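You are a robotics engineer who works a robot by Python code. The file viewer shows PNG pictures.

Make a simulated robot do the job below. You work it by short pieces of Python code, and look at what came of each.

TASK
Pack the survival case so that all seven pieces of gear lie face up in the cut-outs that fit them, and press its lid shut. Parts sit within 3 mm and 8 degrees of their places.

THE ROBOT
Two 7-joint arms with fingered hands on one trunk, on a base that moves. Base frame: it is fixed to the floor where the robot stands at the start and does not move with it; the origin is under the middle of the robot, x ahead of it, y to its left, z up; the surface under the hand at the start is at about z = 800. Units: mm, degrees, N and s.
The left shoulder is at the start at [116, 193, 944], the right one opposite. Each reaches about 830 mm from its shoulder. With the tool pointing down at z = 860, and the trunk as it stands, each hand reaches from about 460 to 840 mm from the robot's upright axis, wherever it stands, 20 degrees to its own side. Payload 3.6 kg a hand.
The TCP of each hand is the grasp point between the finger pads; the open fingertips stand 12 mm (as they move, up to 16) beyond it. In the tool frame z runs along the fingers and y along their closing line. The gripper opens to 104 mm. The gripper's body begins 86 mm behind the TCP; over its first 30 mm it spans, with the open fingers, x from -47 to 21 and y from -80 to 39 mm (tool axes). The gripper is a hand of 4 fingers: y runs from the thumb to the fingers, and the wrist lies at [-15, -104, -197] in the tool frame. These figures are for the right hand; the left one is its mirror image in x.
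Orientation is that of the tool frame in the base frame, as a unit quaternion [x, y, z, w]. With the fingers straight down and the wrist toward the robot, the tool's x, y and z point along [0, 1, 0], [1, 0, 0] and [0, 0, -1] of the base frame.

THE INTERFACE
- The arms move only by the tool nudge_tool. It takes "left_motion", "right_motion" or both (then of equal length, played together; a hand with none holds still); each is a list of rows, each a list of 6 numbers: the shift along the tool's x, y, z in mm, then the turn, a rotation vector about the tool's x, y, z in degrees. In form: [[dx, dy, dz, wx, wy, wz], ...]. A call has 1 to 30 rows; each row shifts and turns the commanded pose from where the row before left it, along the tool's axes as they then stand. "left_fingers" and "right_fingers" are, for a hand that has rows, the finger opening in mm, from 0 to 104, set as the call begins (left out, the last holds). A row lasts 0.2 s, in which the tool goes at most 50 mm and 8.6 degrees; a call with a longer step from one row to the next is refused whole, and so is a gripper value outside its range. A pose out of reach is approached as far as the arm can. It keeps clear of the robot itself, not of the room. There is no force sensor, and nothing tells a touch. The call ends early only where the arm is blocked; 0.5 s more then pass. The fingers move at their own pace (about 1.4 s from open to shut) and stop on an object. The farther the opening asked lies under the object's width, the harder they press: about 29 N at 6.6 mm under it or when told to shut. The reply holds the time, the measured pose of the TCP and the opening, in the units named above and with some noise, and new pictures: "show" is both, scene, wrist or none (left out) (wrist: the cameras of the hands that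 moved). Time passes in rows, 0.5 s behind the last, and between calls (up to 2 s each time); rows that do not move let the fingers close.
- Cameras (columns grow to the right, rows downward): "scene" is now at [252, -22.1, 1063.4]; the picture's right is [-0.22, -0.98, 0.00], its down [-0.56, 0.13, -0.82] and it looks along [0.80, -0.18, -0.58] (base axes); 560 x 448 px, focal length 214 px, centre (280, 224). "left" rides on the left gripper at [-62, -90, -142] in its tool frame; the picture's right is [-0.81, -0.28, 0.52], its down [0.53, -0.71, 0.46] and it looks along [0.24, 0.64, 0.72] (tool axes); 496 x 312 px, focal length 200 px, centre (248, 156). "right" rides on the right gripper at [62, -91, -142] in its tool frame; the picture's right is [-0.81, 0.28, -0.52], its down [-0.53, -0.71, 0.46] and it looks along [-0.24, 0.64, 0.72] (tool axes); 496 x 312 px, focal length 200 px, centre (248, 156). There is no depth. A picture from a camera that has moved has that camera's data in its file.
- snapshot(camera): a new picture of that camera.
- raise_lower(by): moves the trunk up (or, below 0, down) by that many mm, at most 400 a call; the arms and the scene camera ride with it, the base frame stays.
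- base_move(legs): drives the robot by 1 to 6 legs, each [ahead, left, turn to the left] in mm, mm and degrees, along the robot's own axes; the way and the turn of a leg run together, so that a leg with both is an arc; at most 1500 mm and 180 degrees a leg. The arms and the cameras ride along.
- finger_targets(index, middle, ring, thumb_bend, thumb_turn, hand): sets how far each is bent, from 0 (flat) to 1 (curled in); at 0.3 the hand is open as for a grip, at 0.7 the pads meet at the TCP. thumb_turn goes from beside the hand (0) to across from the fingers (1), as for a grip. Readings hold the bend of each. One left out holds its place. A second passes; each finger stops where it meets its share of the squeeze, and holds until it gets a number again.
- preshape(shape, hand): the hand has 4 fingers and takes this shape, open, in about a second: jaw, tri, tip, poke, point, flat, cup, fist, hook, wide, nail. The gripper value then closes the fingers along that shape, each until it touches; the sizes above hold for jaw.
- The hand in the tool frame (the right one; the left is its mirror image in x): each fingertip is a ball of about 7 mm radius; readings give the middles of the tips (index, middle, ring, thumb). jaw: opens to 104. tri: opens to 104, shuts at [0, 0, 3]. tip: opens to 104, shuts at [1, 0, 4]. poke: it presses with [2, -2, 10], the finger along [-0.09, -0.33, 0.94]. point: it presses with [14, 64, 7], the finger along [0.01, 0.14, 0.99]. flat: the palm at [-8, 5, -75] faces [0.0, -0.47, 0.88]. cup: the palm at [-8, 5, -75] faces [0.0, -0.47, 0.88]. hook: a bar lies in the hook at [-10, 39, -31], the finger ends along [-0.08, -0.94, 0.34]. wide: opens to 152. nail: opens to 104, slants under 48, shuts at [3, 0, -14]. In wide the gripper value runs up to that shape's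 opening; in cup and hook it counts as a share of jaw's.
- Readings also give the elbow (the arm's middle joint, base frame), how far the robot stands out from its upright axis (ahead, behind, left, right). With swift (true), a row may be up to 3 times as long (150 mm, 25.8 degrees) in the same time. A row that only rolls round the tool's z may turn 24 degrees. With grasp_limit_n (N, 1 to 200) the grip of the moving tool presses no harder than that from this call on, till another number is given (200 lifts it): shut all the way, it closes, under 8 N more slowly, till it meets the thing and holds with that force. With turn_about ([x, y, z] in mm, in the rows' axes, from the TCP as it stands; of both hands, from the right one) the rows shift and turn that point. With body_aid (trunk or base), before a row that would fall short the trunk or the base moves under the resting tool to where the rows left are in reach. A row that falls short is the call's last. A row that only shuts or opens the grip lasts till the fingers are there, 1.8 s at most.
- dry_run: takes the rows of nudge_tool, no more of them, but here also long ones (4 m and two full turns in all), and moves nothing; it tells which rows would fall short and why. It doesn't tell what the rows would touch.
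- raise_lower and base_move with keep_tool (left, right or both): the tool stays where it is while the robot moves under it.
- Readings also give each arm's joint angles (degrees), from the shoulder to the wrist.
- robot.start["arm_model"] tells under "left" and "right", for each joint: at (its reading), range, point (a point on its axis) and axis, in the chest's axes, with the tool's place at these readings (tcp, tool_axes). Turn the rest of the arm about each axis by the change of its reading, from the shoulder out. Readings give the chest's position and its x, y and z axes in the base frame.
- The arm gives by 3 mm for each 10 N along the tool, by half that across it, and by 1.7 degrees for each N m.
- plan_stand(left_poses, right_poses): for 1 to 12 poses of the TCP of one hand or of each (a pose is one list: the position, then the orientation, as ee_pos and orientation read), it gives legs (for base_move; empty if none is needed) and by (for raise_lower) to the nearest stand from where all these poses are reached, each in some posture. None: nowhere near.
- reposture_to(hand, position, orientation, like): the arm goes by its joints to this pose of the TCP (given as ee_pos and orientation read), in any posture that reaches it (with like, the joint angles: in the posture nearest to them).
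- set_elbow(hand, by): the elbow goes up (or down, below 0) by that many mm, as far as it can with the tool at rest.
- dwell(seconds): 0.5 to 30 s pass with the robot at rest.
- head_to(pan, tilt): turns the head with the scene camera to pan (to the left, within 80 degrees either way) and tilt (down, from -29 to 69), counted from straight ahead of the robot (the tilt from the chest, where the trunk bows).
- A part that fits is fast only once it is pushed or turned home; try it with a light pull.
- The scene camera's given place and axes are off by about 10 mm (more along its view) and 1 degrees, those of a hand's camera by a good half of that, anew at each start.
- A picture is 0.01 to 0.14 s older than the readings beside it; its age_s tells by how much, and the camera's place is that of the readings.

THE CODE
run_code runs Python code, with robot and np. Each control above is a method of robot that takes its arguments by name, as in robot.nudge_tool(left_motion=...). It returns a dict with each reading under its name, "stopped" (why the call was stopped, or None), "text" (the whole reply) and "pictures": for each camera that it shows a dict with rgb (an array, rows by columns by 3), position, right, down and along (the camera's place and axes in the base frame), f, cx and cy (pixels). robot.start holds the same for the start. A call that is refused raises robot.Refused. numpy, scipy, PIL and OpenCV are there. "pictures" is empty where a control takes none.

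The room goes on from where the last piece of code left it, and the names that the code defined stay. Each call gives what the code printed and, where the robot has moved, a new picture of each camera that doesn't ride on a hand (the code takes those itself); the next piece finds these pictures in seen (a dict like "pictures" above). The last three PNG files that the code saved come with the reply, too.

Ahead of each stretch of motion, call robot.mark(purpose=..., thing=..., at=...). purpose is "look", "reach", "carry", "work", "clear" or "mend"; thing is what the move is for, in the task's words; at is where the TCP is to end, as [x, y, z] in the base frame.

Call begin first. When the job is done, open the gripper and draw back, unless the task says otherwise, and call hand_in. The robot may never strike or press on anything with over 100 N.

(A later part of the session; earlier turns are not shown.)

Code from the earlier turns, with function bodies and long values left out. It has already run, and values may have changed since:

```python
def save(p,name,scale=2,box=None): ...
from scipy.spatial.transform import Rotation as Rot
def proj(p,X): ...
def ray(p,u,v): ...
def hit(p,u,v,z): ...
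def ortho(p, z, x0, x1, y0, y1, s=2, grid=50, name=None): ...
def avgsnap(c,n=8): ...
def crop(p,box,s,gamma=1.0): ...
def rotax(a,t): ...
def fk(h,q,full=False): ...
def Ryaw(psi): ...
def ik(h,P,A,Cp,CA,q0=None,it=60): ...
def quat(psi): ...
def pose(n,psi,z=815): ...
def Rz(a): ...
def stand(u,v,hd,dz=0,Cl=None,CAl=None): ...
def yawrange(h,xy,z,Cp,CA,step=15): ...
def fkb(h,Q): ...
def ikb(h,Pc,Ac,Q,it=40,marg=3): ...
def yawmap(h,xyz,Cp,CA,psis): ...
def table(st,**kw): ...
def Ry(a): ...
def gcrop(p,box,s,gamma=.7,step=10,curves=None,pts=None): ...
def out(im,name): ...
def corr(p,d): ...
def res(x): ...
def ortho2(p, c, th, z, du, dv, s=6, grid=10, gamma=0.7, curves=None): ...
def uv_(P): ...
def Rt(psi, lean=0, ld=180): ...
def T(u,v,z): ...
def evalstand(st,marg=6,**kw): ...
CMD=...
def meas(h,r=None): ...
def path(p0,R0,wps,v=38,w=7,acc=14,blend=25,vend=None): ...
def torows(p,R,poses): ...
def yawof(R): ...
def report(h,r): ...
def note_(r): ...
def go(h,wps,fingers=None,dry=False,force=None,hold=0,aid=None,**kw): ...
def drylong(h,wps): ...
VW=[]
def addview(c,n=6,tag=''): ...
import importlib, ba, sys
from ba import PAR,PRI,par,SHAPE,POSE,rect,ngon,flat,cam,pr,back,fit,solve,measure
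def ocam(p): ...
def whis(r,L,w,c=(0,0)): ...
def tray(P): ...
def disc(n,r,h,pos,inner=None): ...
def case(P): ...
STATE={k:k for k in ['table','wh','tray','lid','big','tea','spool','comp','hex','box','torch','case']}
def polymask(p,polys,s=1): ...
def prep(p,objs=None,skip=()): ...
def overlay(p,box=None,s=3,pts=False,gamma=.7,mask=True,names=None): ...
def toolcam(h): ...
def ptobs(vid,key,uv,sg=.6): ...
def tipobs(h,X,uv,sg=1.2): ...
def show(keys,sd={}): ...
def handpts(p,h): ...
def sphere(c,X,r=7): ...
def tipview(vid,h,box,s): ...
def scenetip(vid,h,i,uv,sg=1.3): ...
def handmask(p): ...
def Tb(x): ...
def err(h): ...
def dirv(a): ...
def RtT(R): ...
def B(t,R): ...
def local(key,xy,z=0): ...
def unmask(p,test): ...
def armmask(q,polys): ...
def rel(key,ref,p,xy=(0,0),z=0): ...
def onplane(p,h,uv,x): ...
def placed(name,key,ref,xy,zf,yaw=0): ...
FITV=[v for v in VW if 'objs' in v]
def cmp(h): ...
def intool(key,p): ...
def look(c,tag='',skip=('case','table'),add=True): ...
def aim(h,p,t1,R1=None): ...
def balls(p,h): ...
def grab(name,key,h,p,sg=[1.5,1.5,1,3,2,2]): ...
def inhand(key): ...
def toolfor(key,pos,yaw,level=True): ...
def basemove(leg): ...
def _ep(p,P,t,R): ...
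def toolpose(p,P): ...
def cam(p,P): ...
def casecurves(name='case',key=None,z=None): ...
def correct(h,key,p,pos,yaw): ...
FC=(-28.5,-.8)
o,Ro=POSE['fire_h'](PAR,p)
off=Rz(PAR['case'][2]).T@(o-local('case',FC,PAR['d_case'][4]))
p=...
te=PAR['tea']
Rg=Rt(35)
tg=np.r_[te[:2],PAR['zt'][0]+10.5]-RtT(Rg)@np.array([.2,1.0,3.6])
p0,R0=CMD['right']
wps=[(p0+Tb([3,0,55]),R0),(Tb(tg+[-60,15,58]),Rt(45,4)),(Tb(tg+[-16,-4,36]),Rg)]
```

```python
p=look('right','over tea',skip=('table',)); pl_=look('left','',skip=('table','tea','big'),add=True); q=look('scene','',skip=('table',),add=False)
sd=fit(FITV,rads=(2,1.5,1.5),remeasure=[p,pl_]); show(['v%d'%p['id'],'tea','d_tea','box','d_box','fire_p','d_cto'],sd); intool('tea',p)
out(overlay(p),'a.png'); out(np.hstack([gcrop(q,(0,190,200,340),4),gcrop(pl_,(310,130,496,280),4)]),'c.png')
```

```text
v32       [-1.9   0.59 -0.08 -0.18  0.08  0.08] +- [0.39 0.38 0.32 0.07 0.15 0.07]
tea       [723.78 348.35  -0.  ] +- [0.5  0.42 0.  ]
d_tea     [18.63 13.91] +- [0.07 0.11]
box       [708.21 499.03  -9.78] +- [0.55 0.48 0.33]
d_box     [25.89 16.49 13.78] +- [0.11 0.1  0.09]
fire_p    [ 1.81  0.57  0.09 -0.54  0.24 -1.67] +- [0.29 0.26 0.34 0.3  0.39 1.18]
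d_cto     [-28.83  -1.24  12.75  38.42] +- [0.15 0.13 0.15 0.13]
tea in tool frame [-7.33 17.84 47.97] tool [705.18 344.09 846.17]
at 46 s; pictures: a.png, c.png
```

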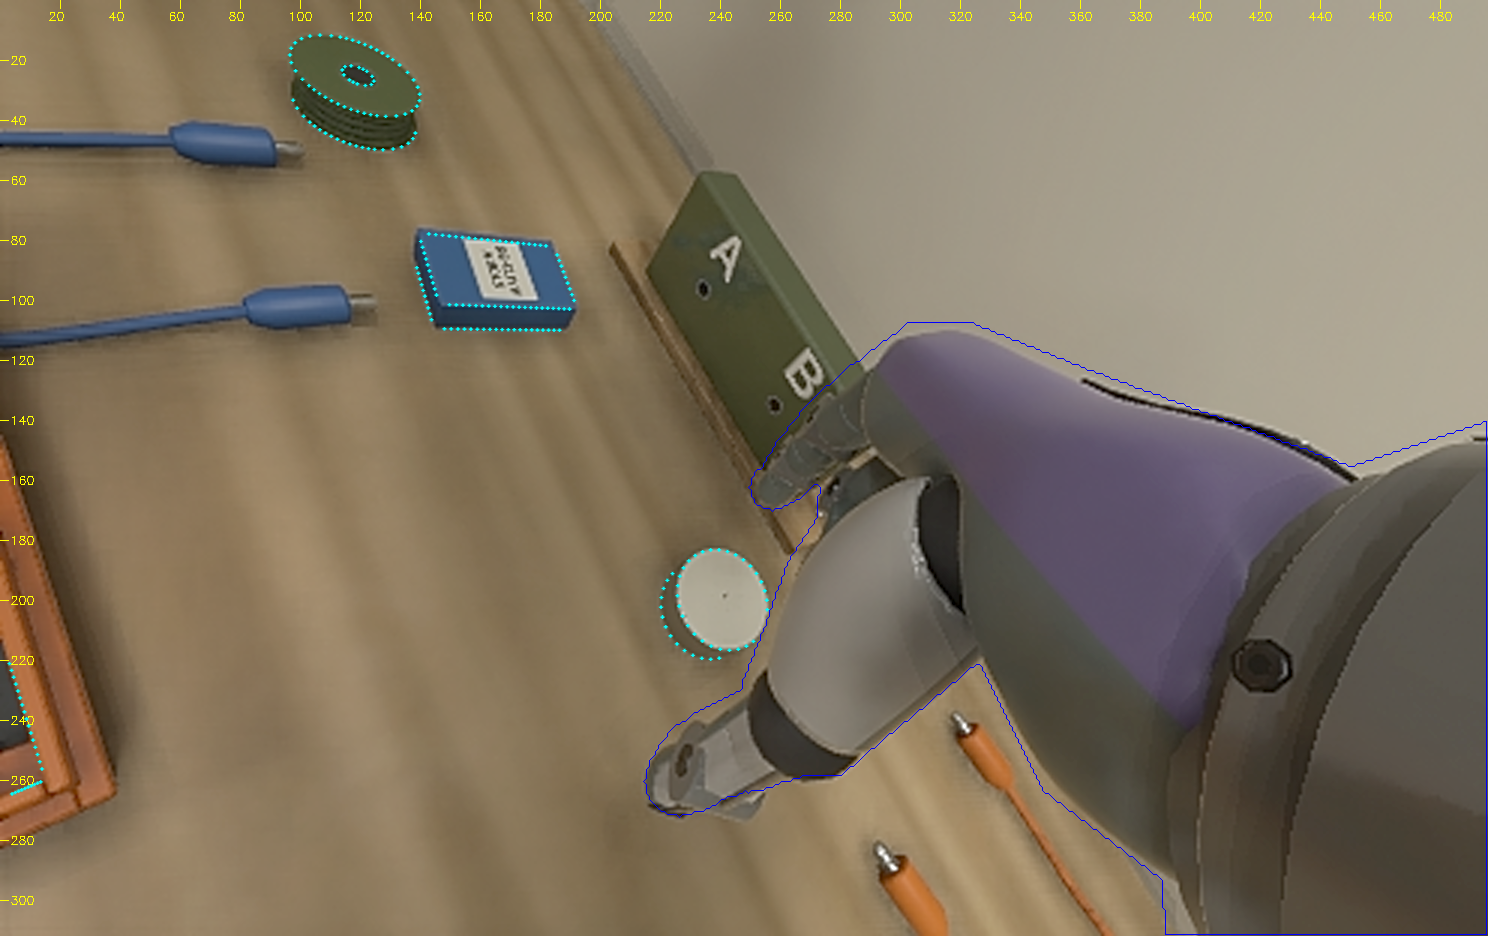

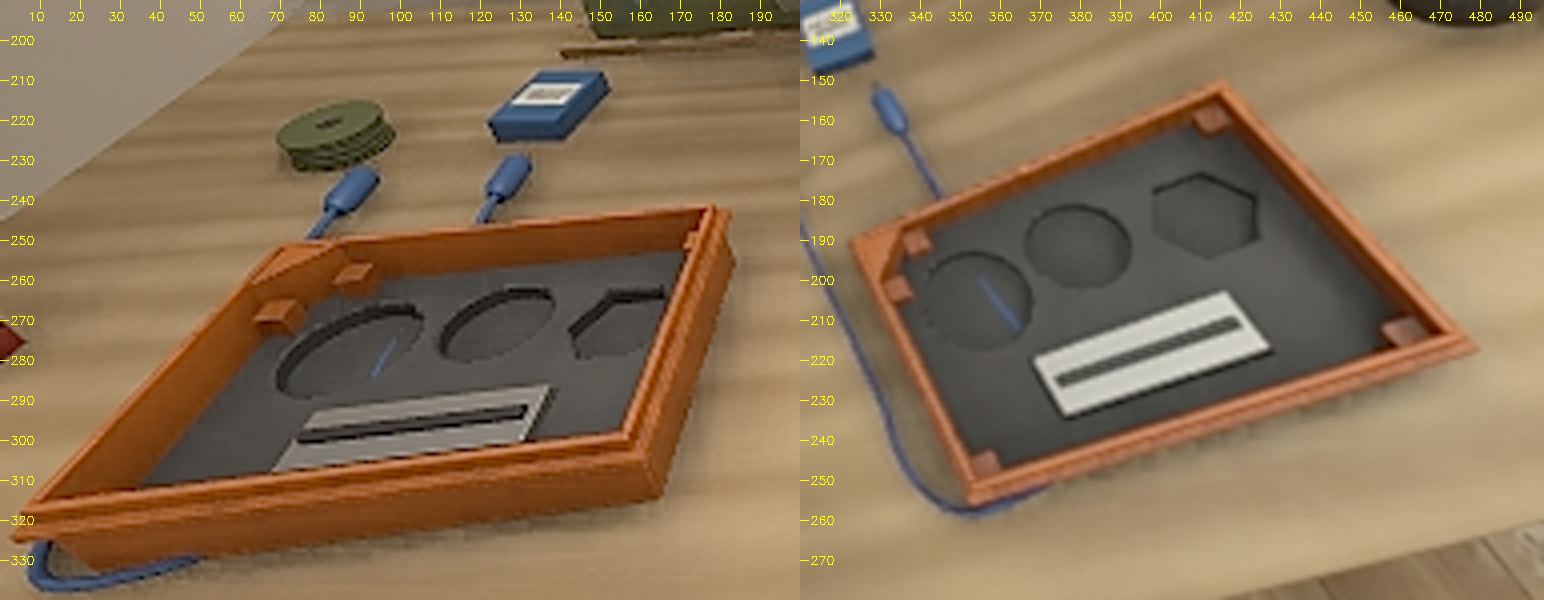

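```python
te=PAR['tea']; tg=np.r_[te[:2],PAR['zt'][0]+10.3]-RtT(Rg)@np.array([0,1.0,3.6])
P1,R1=aim('right',p,tg)
r=go('right',[(P1+[0,0,20],R1),(P1,R1)],fingers=52,v=12,acc=6,vend=4,blend=6,hold=1); print(r['right_fingertips'])
p=look('right','at tea',skip=('table',)); sd=fit(FITV,rads=(2,1.5),remeasure=[p]); show(['v%d'%p['id'],'tea'],sd); intool('tea',p); balls(p,'right')
out(overlay(p,(195,150,295,270),7),'b.png')
cs=PAR['case']; zf=PAR['zt'][0]+PAR['d_case'][4]; cc_=local('case',(18,-3))
ims=[ortho2(ocam(VW[i]),cc_,cs[2],zf,30,78,5.5,gamma=.5,curves=casecurves()) for i in (1,2,23,33,34,29)]
out(np.vstack([np.hstack(ims[i:i+2]) for i in (0,2,4)]),'a.png')
```

```text
right t 48.1 uvz [723.69 349.03 814.1 ] yaw 34.8 err [-0.8   1.92 -0.1 ] [ 0.25 -0.05 -0.19] open 51.9 elbow z 946.5 stopped None
[[0.1, 34.2, 3.9], [-9.6, -3.2, -46.8], [-24.7, -6.8, -54.8], [0.5, -34.2, 3.6]]
v35       [-0.24  0.38  0.48 -0.1   0.08 -0.07] +- [0.39 0.38 0.41 0.1  0.15 0.08]
tea       [723.81 348.32  -0.  ] +- [0.47 0.39 0.  ]
tea in tool frame [ 0.46  0.87 14.83] tool [723.41 347.41 812.93]
ball centres [[751.41 367.05 808.98]
 [695.05 328.29 809.39]] over table [10.88 11.29]
at 48 s; pictures: scene, b.png, a.png
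```

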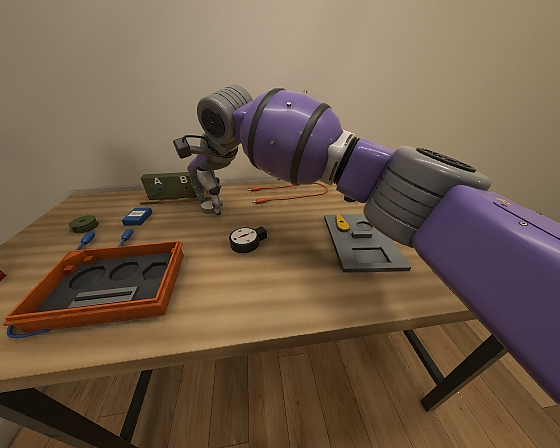

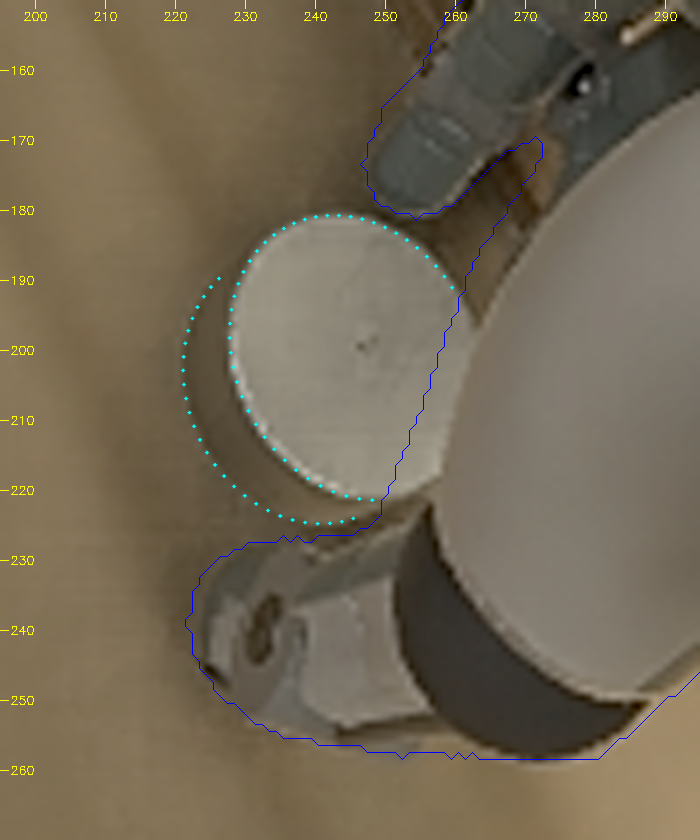

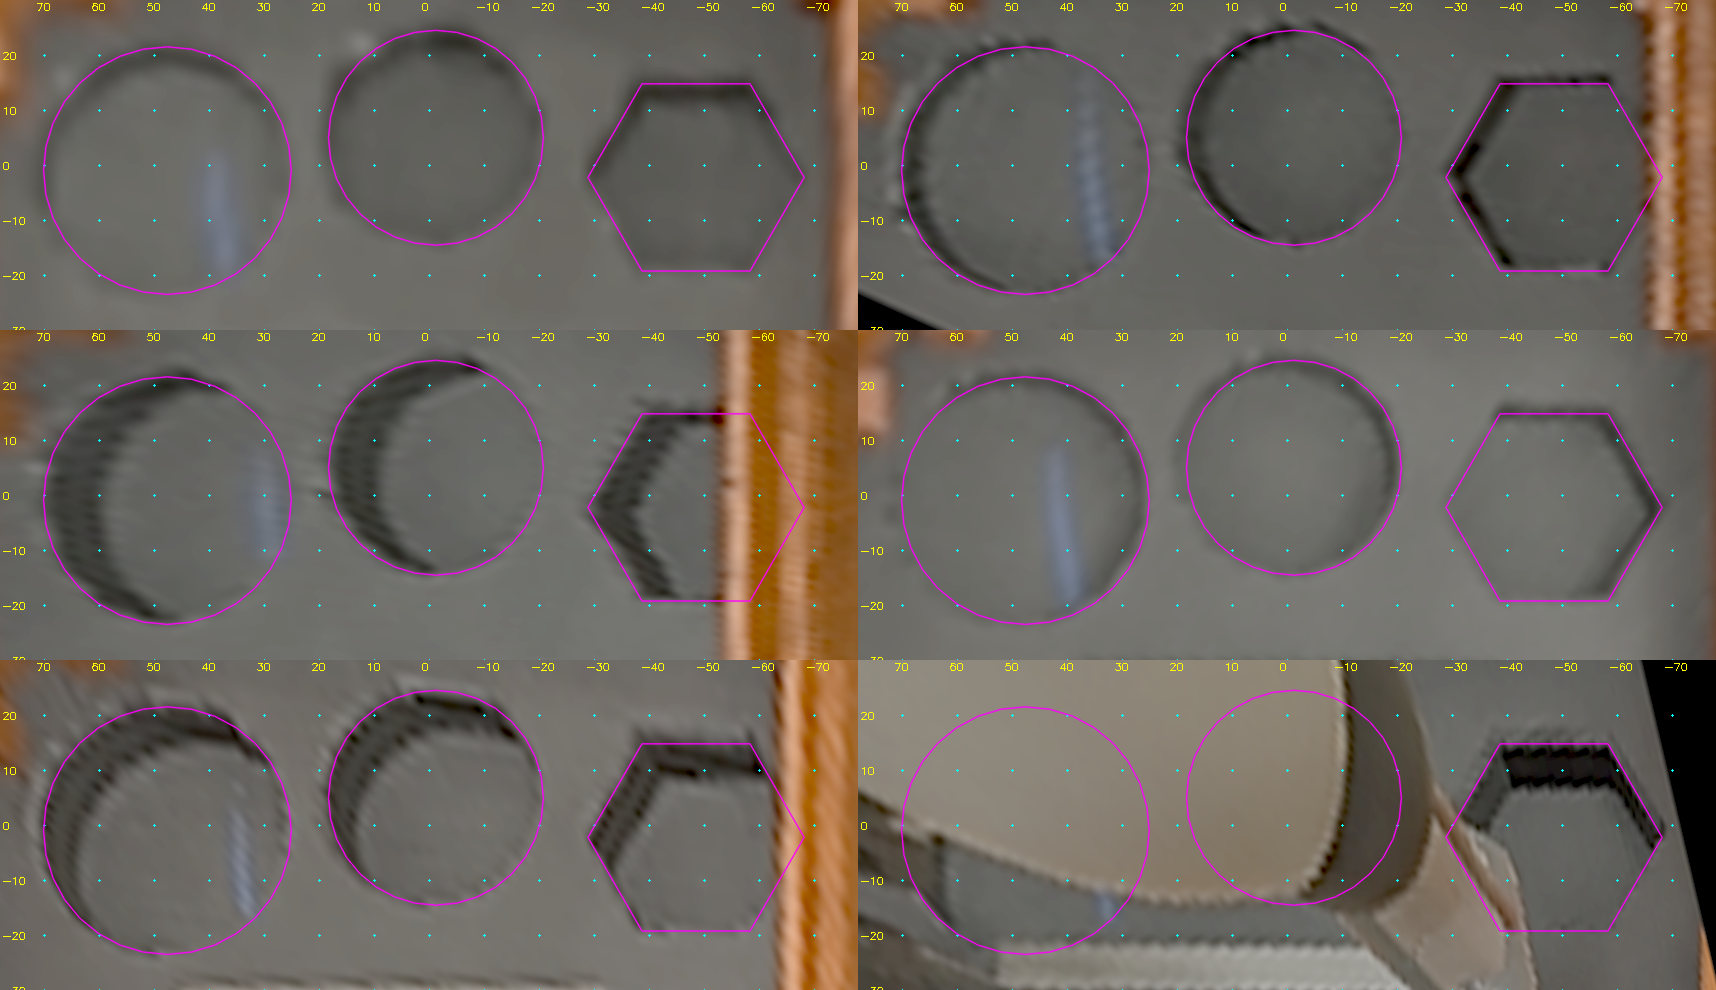

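```python
r=go('right',[(CMD['right'][0]+[0,0,-.5],CMD['right'][1])],fingers=0,force=10,hold=3); print(r['right_fingertips'])
grab('tea','tea_h','right',p,[1.5,2,1,.01,2,2])
p=look('right','tea gripped',skip=('table',)); sd=fit(FITV,rads=(2,1.5),remeasure=[p]); show(['tea_h'],sd)
out(overlay(p,(195,150,295,270),7),'b.png')
assert 30<r['right_opening']<38
TC=PAR['d_cte'][:2]+[.4,.3]
t,R=toolfor('tea_h',local('case',TC,PAR['d_case'][4]+12),37,False); print(t,yawof(ba.RT@R))
robot.mark(purpose='carry',thing='tea light',at=list(Tb(t-[0,0,13])))
p0,R0=CMD['right']
r=go('right',[(p0+Tb([-4,0,58]),R0),B(t+[5,-3,38],R),B(t+[0,0,1.5],R)],blend=25,hold=1,vend=7)
```

```text
right t 50.0 uvz [723.69 349.03 814.  ] yaw 34.8 err [-0.8   1.92  0.3 ] [ 0.25 -0.05 -0.19] open 33.4 elbow z 946.5 stopped None
[[-0.4, 23.7, 3.3], [-9.3, -4.3, -55.0], [-24.9, -6.1, -62.4], [0.2, -24.9, 2.4]]
tea_h [ 0.46  0.87 14.83  0.    0.    0.  ]
tea_h     [-0.35  0.46 14.76  0.    1.09 -0.86] +- [0.43 0.65 0.86 0.01 1.27 0.76]
[536.25 456.12 836.92] 71.85029965543295
right t 52.9 uvz [534.52 457.87 837.1 ] yaw 72.0 err [-1.74  1.75 -1.32] [0.12 0.3  0.1 ] open 33.4 elbow z 944.7 stopped None
at 53 s; pictures: scene, b.png
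```

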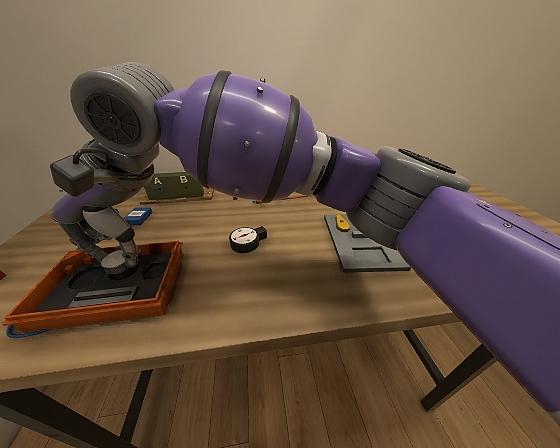

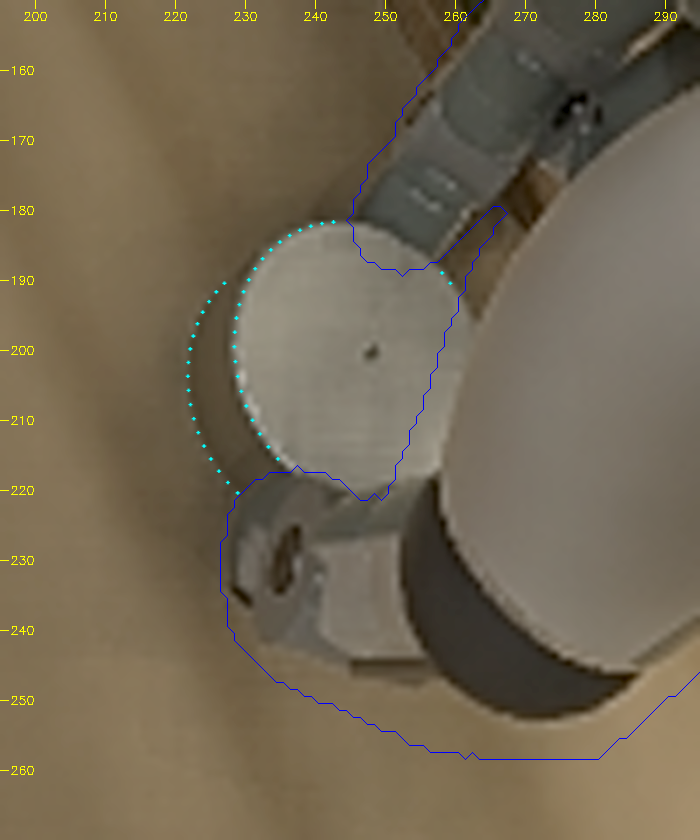

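```python
p=look('right','tea over case',skip=('table',)); pl_=look('left','',skip=('table',),add=False); pl_['with']={'right':p}
sd=fit(FITV,rads=(2,1.5,1.5),remeasure=[p]); show(['v%d'%p['id'],'case','d_case','d_cto','d_csp','d_cte','d_chx','tea_h','fire_p'],sd)
rel('tea_h','case',p,TC,PAR['d_case'][4])
out(overlay(p,(110,80,330,312),5),'a.png'); out(gcrop(p,(110,80,330,312),5,.55),'b.png')
```

```text
v37       [ 1.15  0.39 -0.87  0.04 -0.19 -0.07] +- [0.3  0.29 0.25 0.08 0.11 0.06]
case      [513.22 460.49  -0.35] +- [0.38 0.37 0.06]
d_case    [54.94 80.22  2.6  33.93 12.05  6.88] +- [0.06 0.1  2.   0.12 0.12 0.07]
d_cto     [-28.75  -0.77  12.71  38.08] +- [0.08 0.11 0.07 0.11]
d_csp     [17.04 44.82 22.61] +- [0.12 0.14 0.09]
d_cte     [23.01 -4.09 19.54] +- [0.11 0.13 0.08]
d_chx     [ 15.81 -51.41  19.69] +- [0.07 0.1  0.06]
tea_h     [-0.31  0.59 14.72  0.    0.56 -1.04] +- [0.38 0.61 0.81 0.01 1.02 0.59]
fire_p    [ 1.76  0.94  0.   -0.5  -0.03 -2.76] +- [0.24 0.19 0.22 0.29 0.43 1.13]
offset in case frame [-0.38  2.68 10.75] yaw 37.50 tilt [-0.43 -1.25]
at 53 s; pictures: a.png, b.png
```

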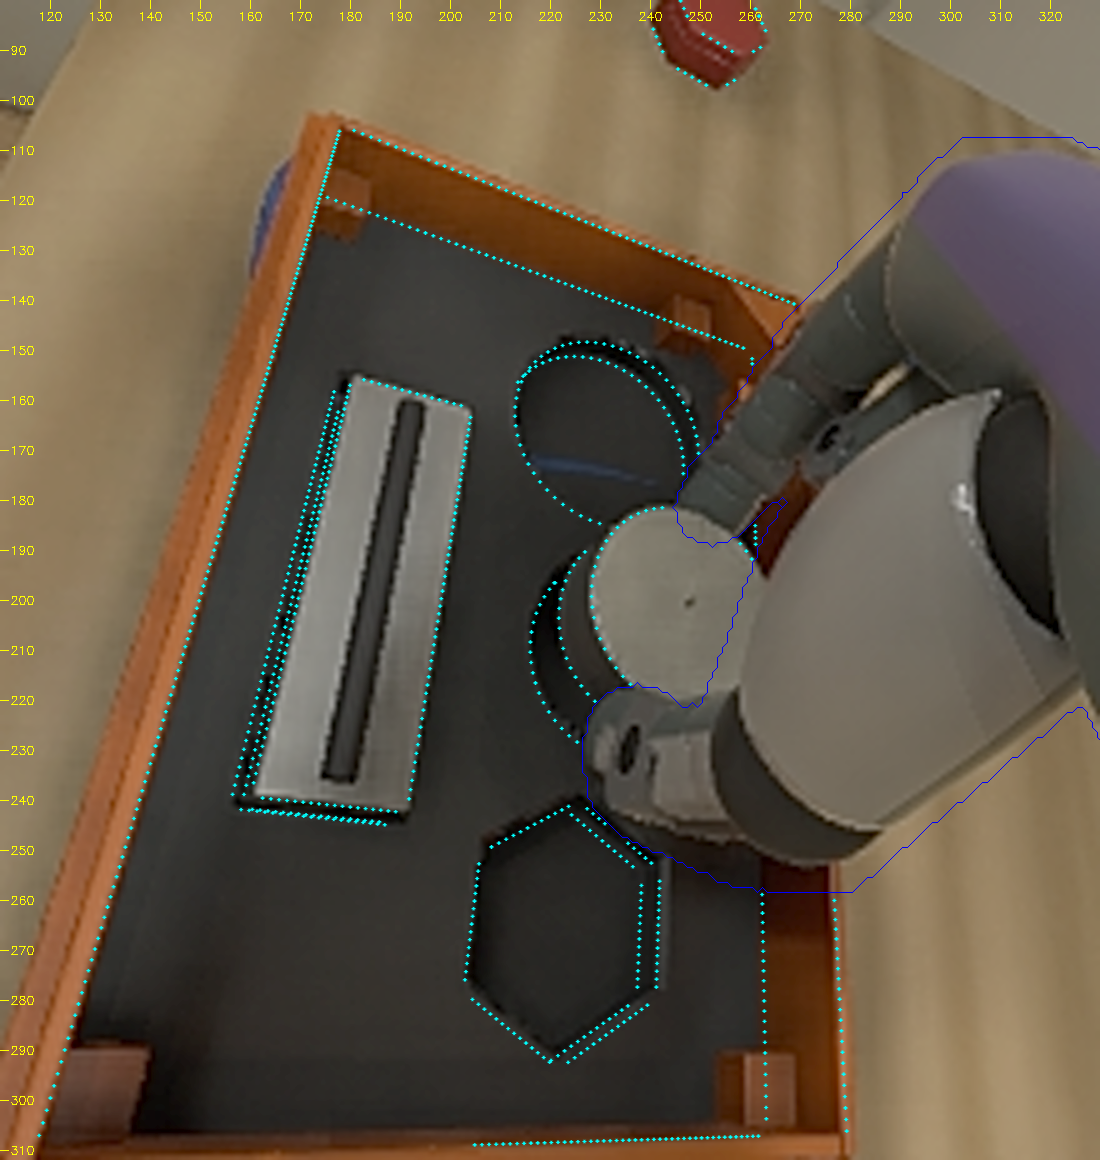

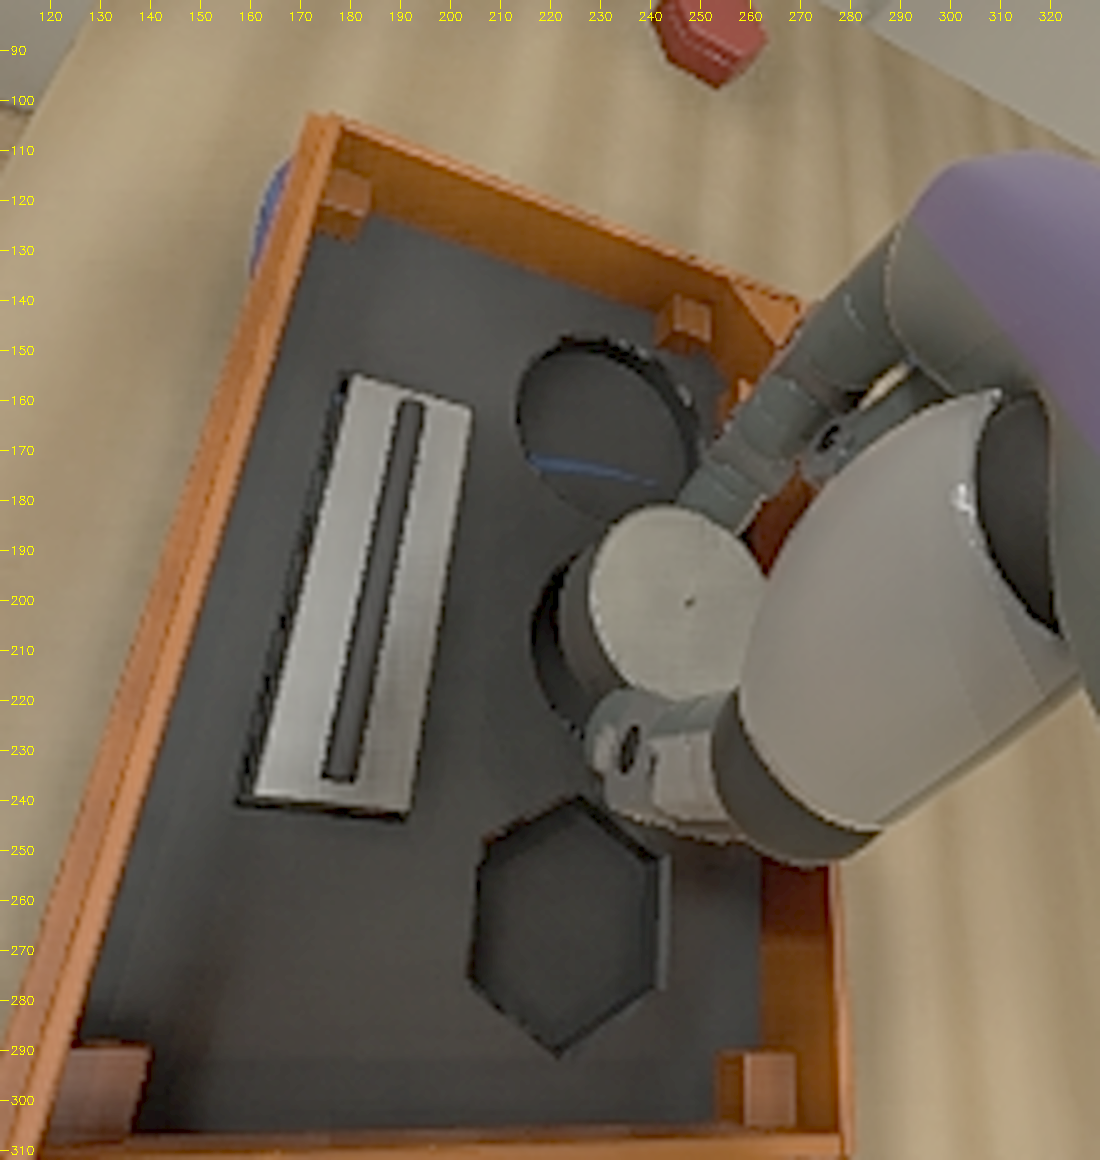

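```python
TC=np.array([23.6,-3.6])
def settle(h,key,ref,xy,ztop,dz,p,yaw=None,gain=.8,pre=5):
    o,Ro=POSE[key](PAR,p); tgt=local(ref,xy,ztop+dz); tgt[:2]=o[:2]+gain*(tgt-o)[:2]
    if yaw is None: yaw=np.degrees(np.arctan2(Ro[1,0],Ro[0,0]))
    P1,R1=correct(h,key,p,tgt,yaw)
    wps=[(P1+[0,0,pre],R1),(P1,R1)] if o[2]-tgt[2]>pre+2 else [(P1,R1)]
    r=go(h,wps,v=7,acc=4,vend=2,blend=2,hold=2)
    p=look(h,key+' in',skip=('table',)); sd=fit(FITV,rads=(2,1.5),remeasure=[p]); show(['v%d'%p['id'],key],sd); rel(key,ref,p,xy,ztop); print(r[h+'_fingertips'])
    return p
p=settle('right','tea_h','case',TC,PAR['d_case'][4],-1.0,p)
out(np.hstack([overlay(p,(190,140,300,280),7),gcrop(p,(190,140,300,280),7,.5)]),'a.png')
```

```text
right t 54.2 uvz [536.74 455.72 826.6 ] yaw 72.0 err [-0.01  1.46 -0.07] [0.12 0.3  0.1 ] open 33.3 elbow z 938.1 stopped None
v39       [-0.56  0.26  0.96  0.08  0.21  0.02] +- [0.28 0.27 0.23 0.07 0.1  0.06]
tea_h     [-0.29  0.65 14.72  0.    0.21 -1.13] +- [0.37 0.6  0.8  0.01 0.89 0.54]
offset in case frame [-0.24 -1.72  0.37] yaw 37.43 tilt [-0.31 -0.97]
[[-0.4, 23.7, 3.3], [-8.7, -3.2, -58.2], [-25.4, -4.9, -64.8], [0.2, -24.9, 2.4]]
at 54 s; pictures: scene, a.png
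```

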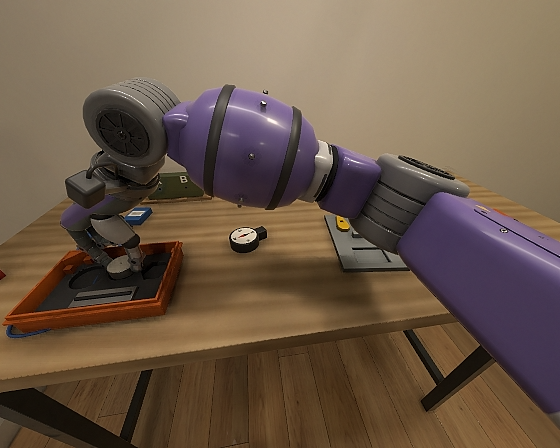

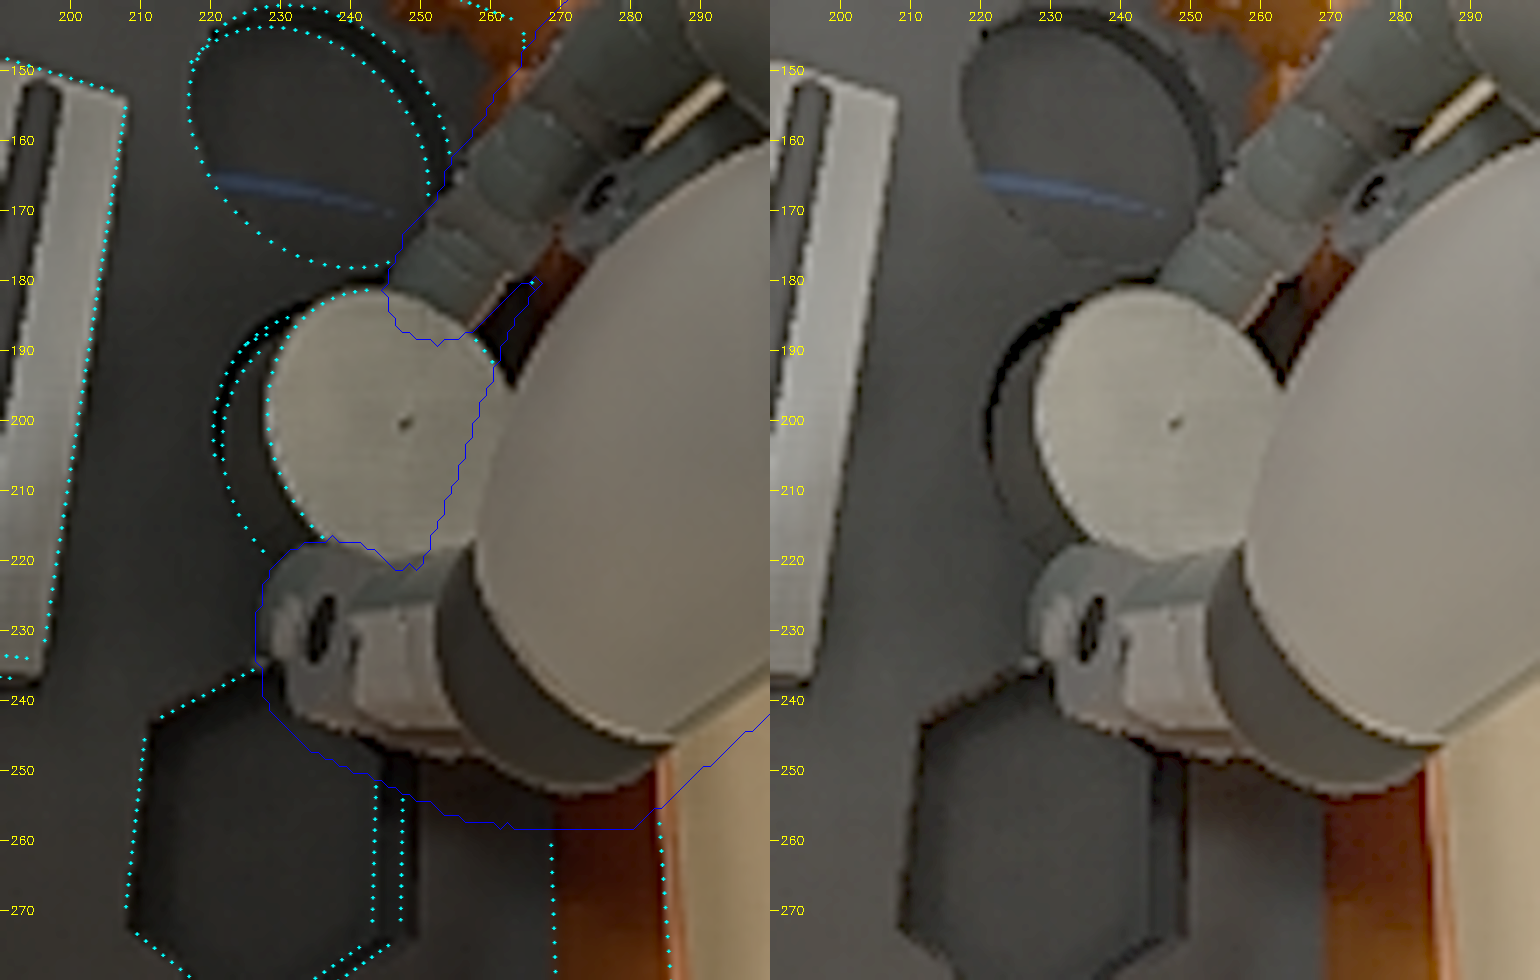

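```python
p2=look('right','tea in rest',skip=('table',)); sd=fit(FITV,rads=(2,1.5),remeasure=[p2]); rel('tea_h','case',p2,TC,PAR['d_case'][4])
print(p['position'],p2['position'],np.abs(p['f32']-p2['f32']).mean())
FITV.remove(p) if False else None
cmp('right')
```

```text
offset in case frame [-0.17 -1.65  0.38] yaw 37.43 tilt [-0.53 -0.93]
[559.9 199.9 967. ] [559.9 199.9 967. ] 5.0135336
2 fit-cam [ 0.2   0.29 -0.96 -0.25  0.1  -0.03] fit-read [ 0.21  0.34 -0.89] [-0.22  0.11  0.06] fit-cmd [ 0.21  0.34 -0.89] [-0.22  0.11  0.06]
3 fit-cam [-0.15 -0.23 -0.36 -0.16 -0.01 -0.13] fit-read [-0.97 -1.12  0.22] [-0.28  0.01 -0.11] fit-cmd [-2.2   0.42 -1.18] [-0.24  0.12 -0.14]
5 fit-cam [-0.12 -0.97  0.31  0.04  0.15  0.13] fit-read [-0.51 -1.24 -0.29] [0.12 0.11 0.01] fit-cmd [-0.94 -0.64 -2.19] [0.23 0.07 0.39]
7 fit-cam [ 0.81  0.1   1.41 -0.09  0.05  0.09] fit-read [ 0.37 -1.27  0.32] [-0.12  0.08  0.03] fit-cmd [-0.1  -0.81 -1.11] [-0.02  0.04  0.07]
8 fit-cam [ 0.29 -0.08  1.08 -0.2   0.    0.06] fit-read [-0.08 -1.44  0.04] [-0.23  0.01 -0.01] fit-cmd [-0.65 -1.01 -0.89] [-0.13 -0.03  0.03]
9 fit-cam [ 0.42 -0.62  0.59 -0.09  0.09 -0.03] fit-read [-0.1  -1.36 -0.59] [-0.04 -0.06 -0.01] fit-cmd [-1.45  0.78 -1.13] [ 0.08 -0.04  0.04]
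11 fit-cam [ 0.82  0.68  0.76 -0.05  0.06 -0.04] fit-read [-1.34 -0.37 -0.96] [ 0.05  0.   -0.17] fit-cmd [-0.94  0.12  0.74] [ 0.29 -0.08 -0.01]
13 fit-cam [-0.02  0.1  -0.4   0.02  0.09 -0.15] fit-read [-1.42 -1.11  0.12] [-0.11  0.06 -0.17] fit-cmd [-0.96  0.32 -1.08] [ 0.13 -0.03 -0.  ]
15 fit-cam [-0.71  0.92  0.95 -0.22 -0.21  0.01] fit-read [-0.72 -0.91 -1.74] [-0.24 -0.06 -0.12] fit-cmd [-0.77  0.16 -2.84] [-0.4  -0.09  0.07]
17 fit-cam [ 0.04 -0.43 -0.15 -0.08 -0.24  0.13] fit-read [-1.27  0.12 -1.52] [-0.1  -0.16 -0.1 ] fit-cmd [-1.05  0.71 -2.12] [-0.35 -0.12 -0.01]
18 fit-cam [-0.02 -0.39 -0.35  0.02 -0.19  0.14] fit-read [-1.3   0.11 -1.76] [-0.08 -0.04 -0.1 ] fit-cmd [-0.98  0.74 -2.66] [-0.23 -0.07 -0.01]
19 fit-cam [ 0.01  0.31 -0.75  0.01  0.24 -0.03] fit-read [-0.59 -0.44 -0.94] [-0.05  0.21 -0.18] fit-cmd [-0.97 -0.14 -1.72] [0.13 0.32 0.14]
21 fit-cam [ 0.03 -0.83 -1.66  0.05  0.19 -0.01] fit-read [-1.56 -1.09 -0.48] [-0.01  0.15  0.03] fit-cmd [-0.71 -0.62 -2.25] [0.21 0.27 0.13]
22 fit-cam [ 0.02  0.01 -0.68 -0.07 -0.01 -0.01] fit-read [-0.88 -2.15 -0.92] [-0.08 -0.23  0.03] fit-cmd [-0.62 -0.57 -1.39] [0.12 0.   0.12]
23 fit-cam [-0.3  -0.13  0.23  0.21  0.02 -0.01] fit-read [-0.6  -0.67 -1.15] [ 0.18  0.03 -0.06] fit-cmd [-0.6  -0.67 -2.15] [ 0.18  0.03 -0.06]
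26 fit-cam [0.57 0.71 0.35 0.01 0.02 0.09] fit-read [ 0.54 -1.36 -0.62] [-0.06 -0.17  0.01] fit-cmd [-0.96  0.5  -1.89] [ 0.24 -0.06  0.  ]
29 fit-cam [-0.34 -1.45 -0.4   0.1   0.08 -0.02] fit-read [-0.49 -1.9  -1.81] [-0.05 -0.11 -0.  ] fit-cmd [-0.12 -0.06 -1.37] [ 0.25  0.   -0.06]
30 fit-cam [ 0.61  0.18 -0.31  0.01  0.04  0.09] fit-read [ 0.93 -0.35 -1.24] [-0.06 -0.11  0.07] fit-cmd [ 0.35  0.04 -0.7 ] [ 0.26  0.01 -0.1 ]
31 fit-cam [-0.21  0.26 -0.13  0.02  0.07  0.12] fit-read [ 0.2  -0.28 -1.17] [-0.02 -0.06 -0.01] fit-cmd [-0.51  0.17 -0.52] [ 0.28  0.06 -0.07]
32 fit-cam [-1.86  0.24 -0.28 -0.15  0.05  0.09] fit-read [-0.65 -2.3  -1.03] [-0.34  0.12  0.06] fit-cmd [-1.49  0.32 -2.39] [0.05 0.24 0.03]
35 fit-cam [-0.27  0.08  0.34 -0.08  0.07 -0.06] fit-read [-0.3  -1.91 -1.3 ] [-0.11  0.15  0.05] fit-cmd [-1.1   0.01 -1.4 ] [ 0.15  0.19 -0.14]
36 fit-cam [-0.36  0.71  0.24 -0.09  0.02 -0.06] fit-read [-0.36 -1.16 -1.42] [-0.11  0.12  0.05] fit-cmd [-1.16  0.76 -1.12] [ 0.14  0.16 -0.15]
37 fit-cam [ 1.28  0.77 -0.87 -0.24 -0.28 -0.15] fit-read [ 1.41  1.08 -1.47] [-0.11 -0.36 -0.02] fit-cmd [-0.33  2.82 -2.79] [-0.11 -0.03  0.08]
39 fit-cam [-0.51  0.24  0.9   0.07  0.2   0.02] fit-read [-0.34 -1.28 -1.43] [ 0.1   0.11 -0.  ] fit-cmd [-0.35  0.17 -1.5 ] [0.1  0.44 0.1 ]
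40 fit-cam [-0.5   0.23  0.86  0.08  0.16  0.02] fit-read [-0.33 -1.29 -1.46] [0.1  0.08 0.  ] fit-cmd [-0.34  0.16 -1.54] [0.11 0.41 0.11]
at 54 s; pictures: none, as the robot has not moved
```

```python
BIAS={'right':np.array([-.7,.15,-1.5,.1,.1,0]),'left':None}
def setprior(v,init=True):
    h=v['cam']; k='v%d'%v['id']
    if h=='scene': return
    if BIAS[h] is None or v['id']<3: PRI[k]=(np.zeros(6),np.array([.9,.9,.9,.18,.18,.18])); return
    old=PAR[k].copy(); PAR[k][:]=0; t,R=ba.toolpose(v,PAR); tc,Rc=v['cmd'][h]
    d=np.r_[uv_(tc)-t,np.degrees(Rot.from_matrix(RtT(Rc)@R.T).as_rotvec())]+BIAS[h]
    PRI[k]=(.72*d,np.array([.55,.55,.65,.13,.13,.13])); PAR[k][:]=PRI[k][0] if init else old
def look(c,tag='',skip=('table',),add=True):
    p=addview(c,tag=tag); prep(p,skip=skip); setprior(p)
    if add: FITV.append(p)
    return p
FITV=[v for v in FITV if v['id']!=39]
for v in FITV: setprior(v,init=v['id']==37)
sd=fit(FITV,rads=(2,1.5,1.5)); show(['ep0','cam_right','zt','case','d_case','d_cto','d_csp','d_cte','d_chx','tea_h','fire_p'],sd)
rel('tea_h','case',VW[37],TC,PAR['d_case'][4]); rel('tea_h','case',p2,TC,PAR['d_case'][4])
```

```text
ep0       [-1.05 -0.35  0.05] +- [0.34 0.34 0.05]
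cam_right [ 3.18 -6.56 -2.29  0.09 -0.26 -0.05 -0.15] +- [0.27 0.23 0.36 0.04 0.04 0.04 0.08]
zt        [798.25] +- [0.39]
case      [513.12 460.1   -0.3 ] +- [0.28 0.29 0.05]
d_case    [54.99 80.04  2.6  33.82 11.91  6.9 ] +- [0.05 0.09 2.   0.11 0.11 0.07]
d_cto     [-28.78  -0.16  12.82  37.51] +- [0.07 0.1  0.06 0.1 ]
d_csp     [17.23 44.83 22.66] +- [0.1  0.12 0.08]
d_cte     [23.01 -4.01 19.6 ] +- [0.1  0.12 0.08]
d_chx     [ 15.92 -51.38  19.74] +- [0.07 0.08 0.05]
tea_h     [-0.31  0.5  14.74  0.    0.3  -1.32] +- [0.34 0.58 0.81 0.01 0.88 0.56]
fire_p    [ 1.67  0.9  -0.42 -0.57 -1.66 -0.91] +- [0.14 0.14 0.15 0.22 0.35 0.61]
offset in case frame [-0.77  1.02 11.92] yaw 37.43 tilt [-0.46 -1.13]
offset in case frame [-0.12 -1.48  0.23] yaw 37.42 tilt [-0.54 -1.12]
at 54 s; pictures: none, as the robot has not moved
```

```python
def release(h,name,ref,xy,ztop,p,opening,holef,zf,tol=.9,thing=None,yaw=0):
    key=STATE[name]; o,Ro=POSE[key](PAR,p); t,R=POSE[ref](PAR,p); off=R.T@(o-t)-[xy[0],xy[1],ztop]
    if np.abs(off[:2]).max()>tol: print('NOT released',off); return p
    robot.mark(purpose='clear',thing=thing or name,at=list(CMD[h][0]+[0,0,60]))
    r=go(h,[],fingers=opening,hold=2); print(r[h+'_fingertips'])
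    M=R.T@Ro; placed(name,name+'_p',[k for k in STATE if STATE[k]==ref][0],holef,zf,np.degrees(np.arctan2(M[1,0],M[0,0]))); PRI[name+'_p'][1][3]=4
    p=look(h,name+' released'); sd=fit(FITV,rads=(4,2,1.5),remeasure=[p]); show([name+'_p'],sd); return p
p=settle('right','tea_h','case',TC,PAR['d_case'][4],-1.2,p2,gain=.9)
ZF=lambda P:P['d_case'][4]-P['d_case'][5]
p=release('right','tea','case',TC,PAR['d_case'][4],p,46,lambda P:P['d_cte'],ZF,thing='tea light')
out(np.hstack([overlay(p,(190,140,300,280),7),gcrop(p,(190,140,300,280),7,.5)]),'a.png')
```

```text
right t 55.1 uvz [535.89 456.25 825.7 ] yaw 72.0 err [-0.97  0.66  0.45] [0.12 0.3  0.1 ] open 33.3 elbow z 939.6 stopped None
v41       [ 0.78 -0.22  0.09  0.08  0.19  0.05] +- [0.18 0.17 0.18 0.06 0.08 0.05]
tea_h     [-0.27  0.22 14.43  0.    0.27 -0.95] +- [0.33 0.56 0.79 0.01 0.81 0.51]
offset in case frame [-0.1  -0.62 -0.65] yaw 37.43 tilt [-0.22 -0.86]
[[-0.4, 23.7, 3.3], [-8.9, -2.3, -59.0], [-24.9, -3.6, -65.5], [-1.6, -25.0, 2.7]]
right t 56.5 uvz [535.8  456.21 825.7 ] yaw 72.0 err [-1.06  0.63  0.45] [0.12 0.3  0.1 ] open 45.0 elbow z 938.5 stopped None
[[-0.7, 30.2, 3.4], [-10.0, -3.3, -48.7], [-26.0, -7.6, -57.4], [0.1, -31.0, 2.9]]
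tea_p     [ 0.79  1.24 37.95  0.36  0.05 -1.24] +- [0.63 0.67 3.63 1.2  1.05 0.98]
at 57 s; pictures: scene, a.png
```

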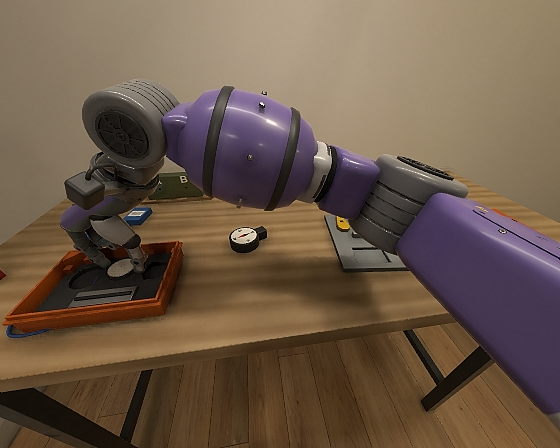

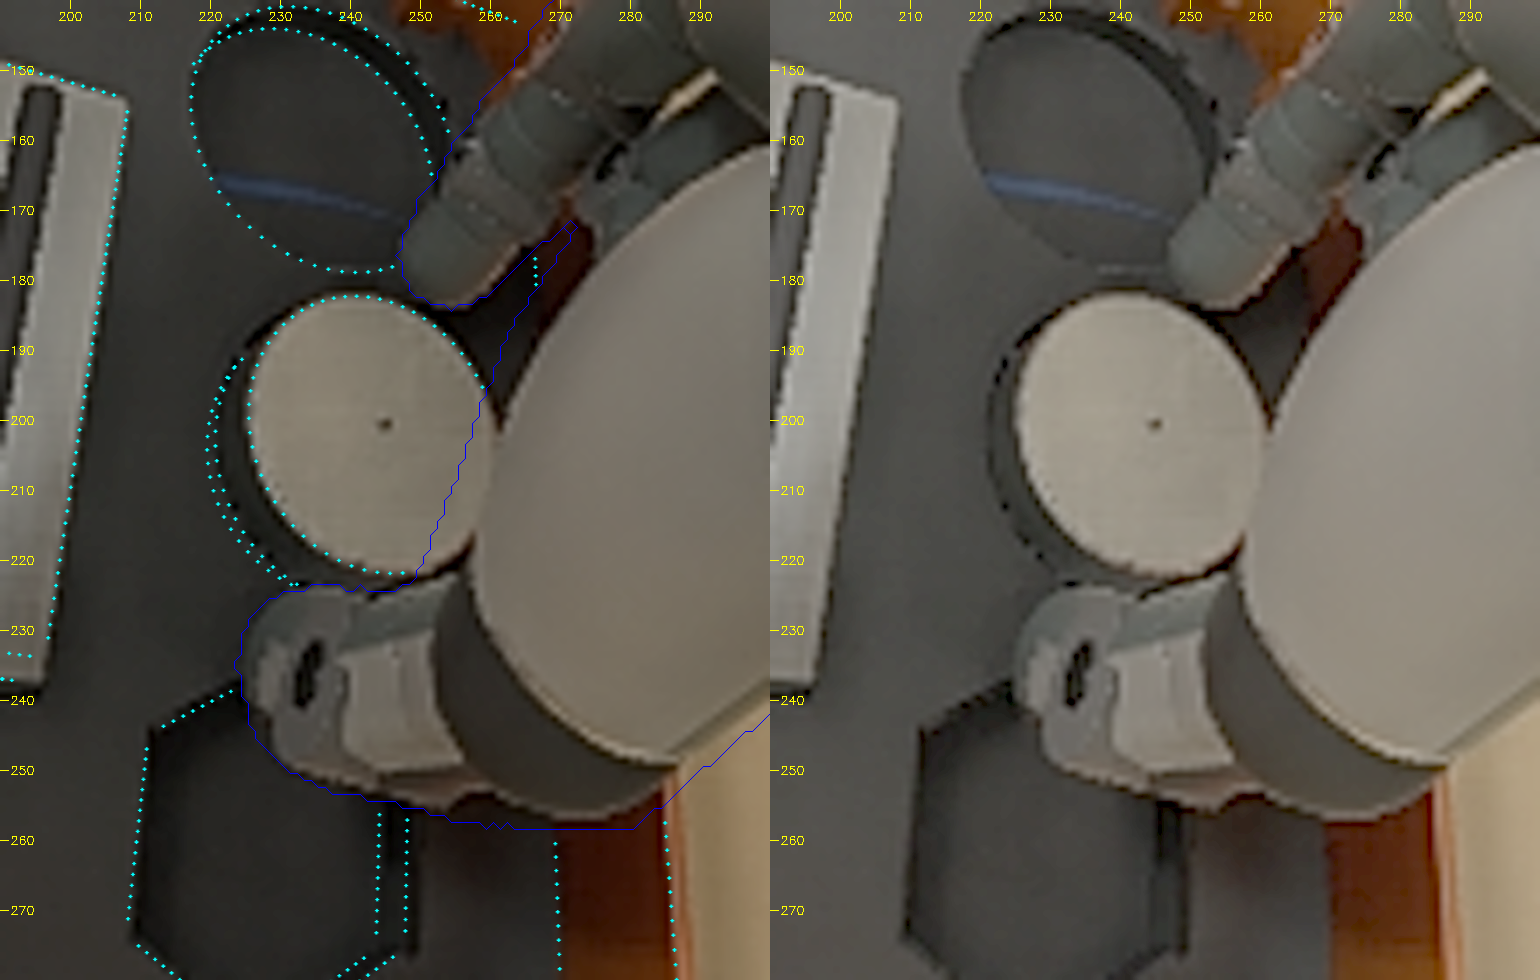

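```python
def go2(wl,wr,fl=None,fr=None,dry=False,hold=1,kl={},kr={},delay=0):
    pl=path(*CMD['left'],wl,**kl); prr=path(*CMD['right'],wr,**kr)
    rl=[[0.]*6]*max(delay,0)+torows(*CMD['left'],pl); rr=[[0.]*6]*max(-delay,0)+torows(*CMD['right'],prr); n=max(len(rl),len(rr))+hold
    a=dict(left_motion=rl+[[0.]*6]*(n-len(rl)),right_motion=rr+[[0.]*6]*(n-len(rr)))
    if dry: print(n,robot.dry_run(**a)['text']); return
    if fl is not None: a['left_fingers']=fl
    if fr is not None: a['right_fingers']=fr
    r=robot.nudge_tool(**a); CMD['left']=pl[-1]; CMD['right']=prr[-1]; note_(r); report('left',r); report('right',r)
    if r['stopped'] or 'short' in r['text']: print(r['text'])
    return r
Rs=Rt(-41,15,-131); sp=PAR['spool']; ts=np.r_[sp[:2],PAR['zt'][0]+12.3]-RtT(Rs)@np.array([0,.5,3.6])
p0,R0=CMD['right']
wl=[(Tb(ts+[-25,0,75]),Rs),(Tb(ts+[-6,0,36]),Rs)]
wr=[(p0+[0,0,60],R0),(T(545,250,905),Rt(30)),(T(550,90,890),Rt(-7))]
go2(wl,wr,dry=True)
drylong('left',wl+[(Tb(ts),Rs),(Tb(ts+[0,0,60]),Rs),(T(529,503,870),Rs),(T(529,503,825),Rs),(T(529,503,880),Rs),(T(558,665,870),Rt(-36)),(T(558,665,812),Rt(-36)),(T(529,408,880),Rt(0)),(T(529,408,825),Rt(0))])
```

```text
17 every row is in reach
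left fingertips at the last pose, as now bent (base frame): [[877.0, 261.0, 846.0], [892.0, 268.0, 849.0], [906.0, 274.0, 857.0], [827.0, 367.0, 848.0]]
right fingertips at the last pose, as now bent (base frame): [[571.0, -127.0, 885.0], [539.0, -119.0, 937.0], [527.0, -131.0, 946.0], [518.0, -98.0, 886.0]]
left hand would fall short: row 10, 11 (row 10: the arm would meet the other arm; short by 13.0 mm and 2.0 degrees; the last pose is in reach with the trunk moved by 50.0 mm; with body_aid the robot looks for a place from which the rows are in reach)
left fingertips at the last pose, as now bent (base frame): [[692.0, 167.0, 822.0], [699.0, 183.0, 821.0], [706.0, 198.0, 825.0], [584.0, 215.0, 823.0]]
at 57 s; pictures: scene
```

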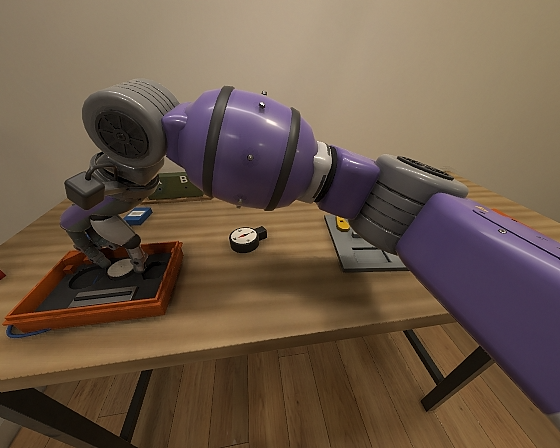

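```python
robot.mark(purpose='reach',thing='cord spool',at=list(Tb(ts)))
r=note_(robot.preshape(shape='tip',hand='left'))
r=go2(wl,wr,fl=58,delay=3,kl=dict(vend=9))
print(r['left_fingertips'])
```

```text
left t 61.3 uvz [685.72 599.46 849.1 ] yaw -40.9 err [ 0.04  1.71 -0.92] [ 0.04 -0.03  0.13] open 56.3 elbow z 936.5 stopped None
right t 61.3 uvz [549.25  90.23 888.8 ] yaw -7.2 err [-0.75  0.23 -1.2 ] [ 0.1   0.06 -0.25] open 45.1 elbow z 977.4 stopped None
[[-0.1, 36.3, 4.4], [7.7, -3.2, -47.9], [25.1, -6.2, -54.8], [0.3, -37.2, 2.3]]
at 61 s; pictures: scene
```

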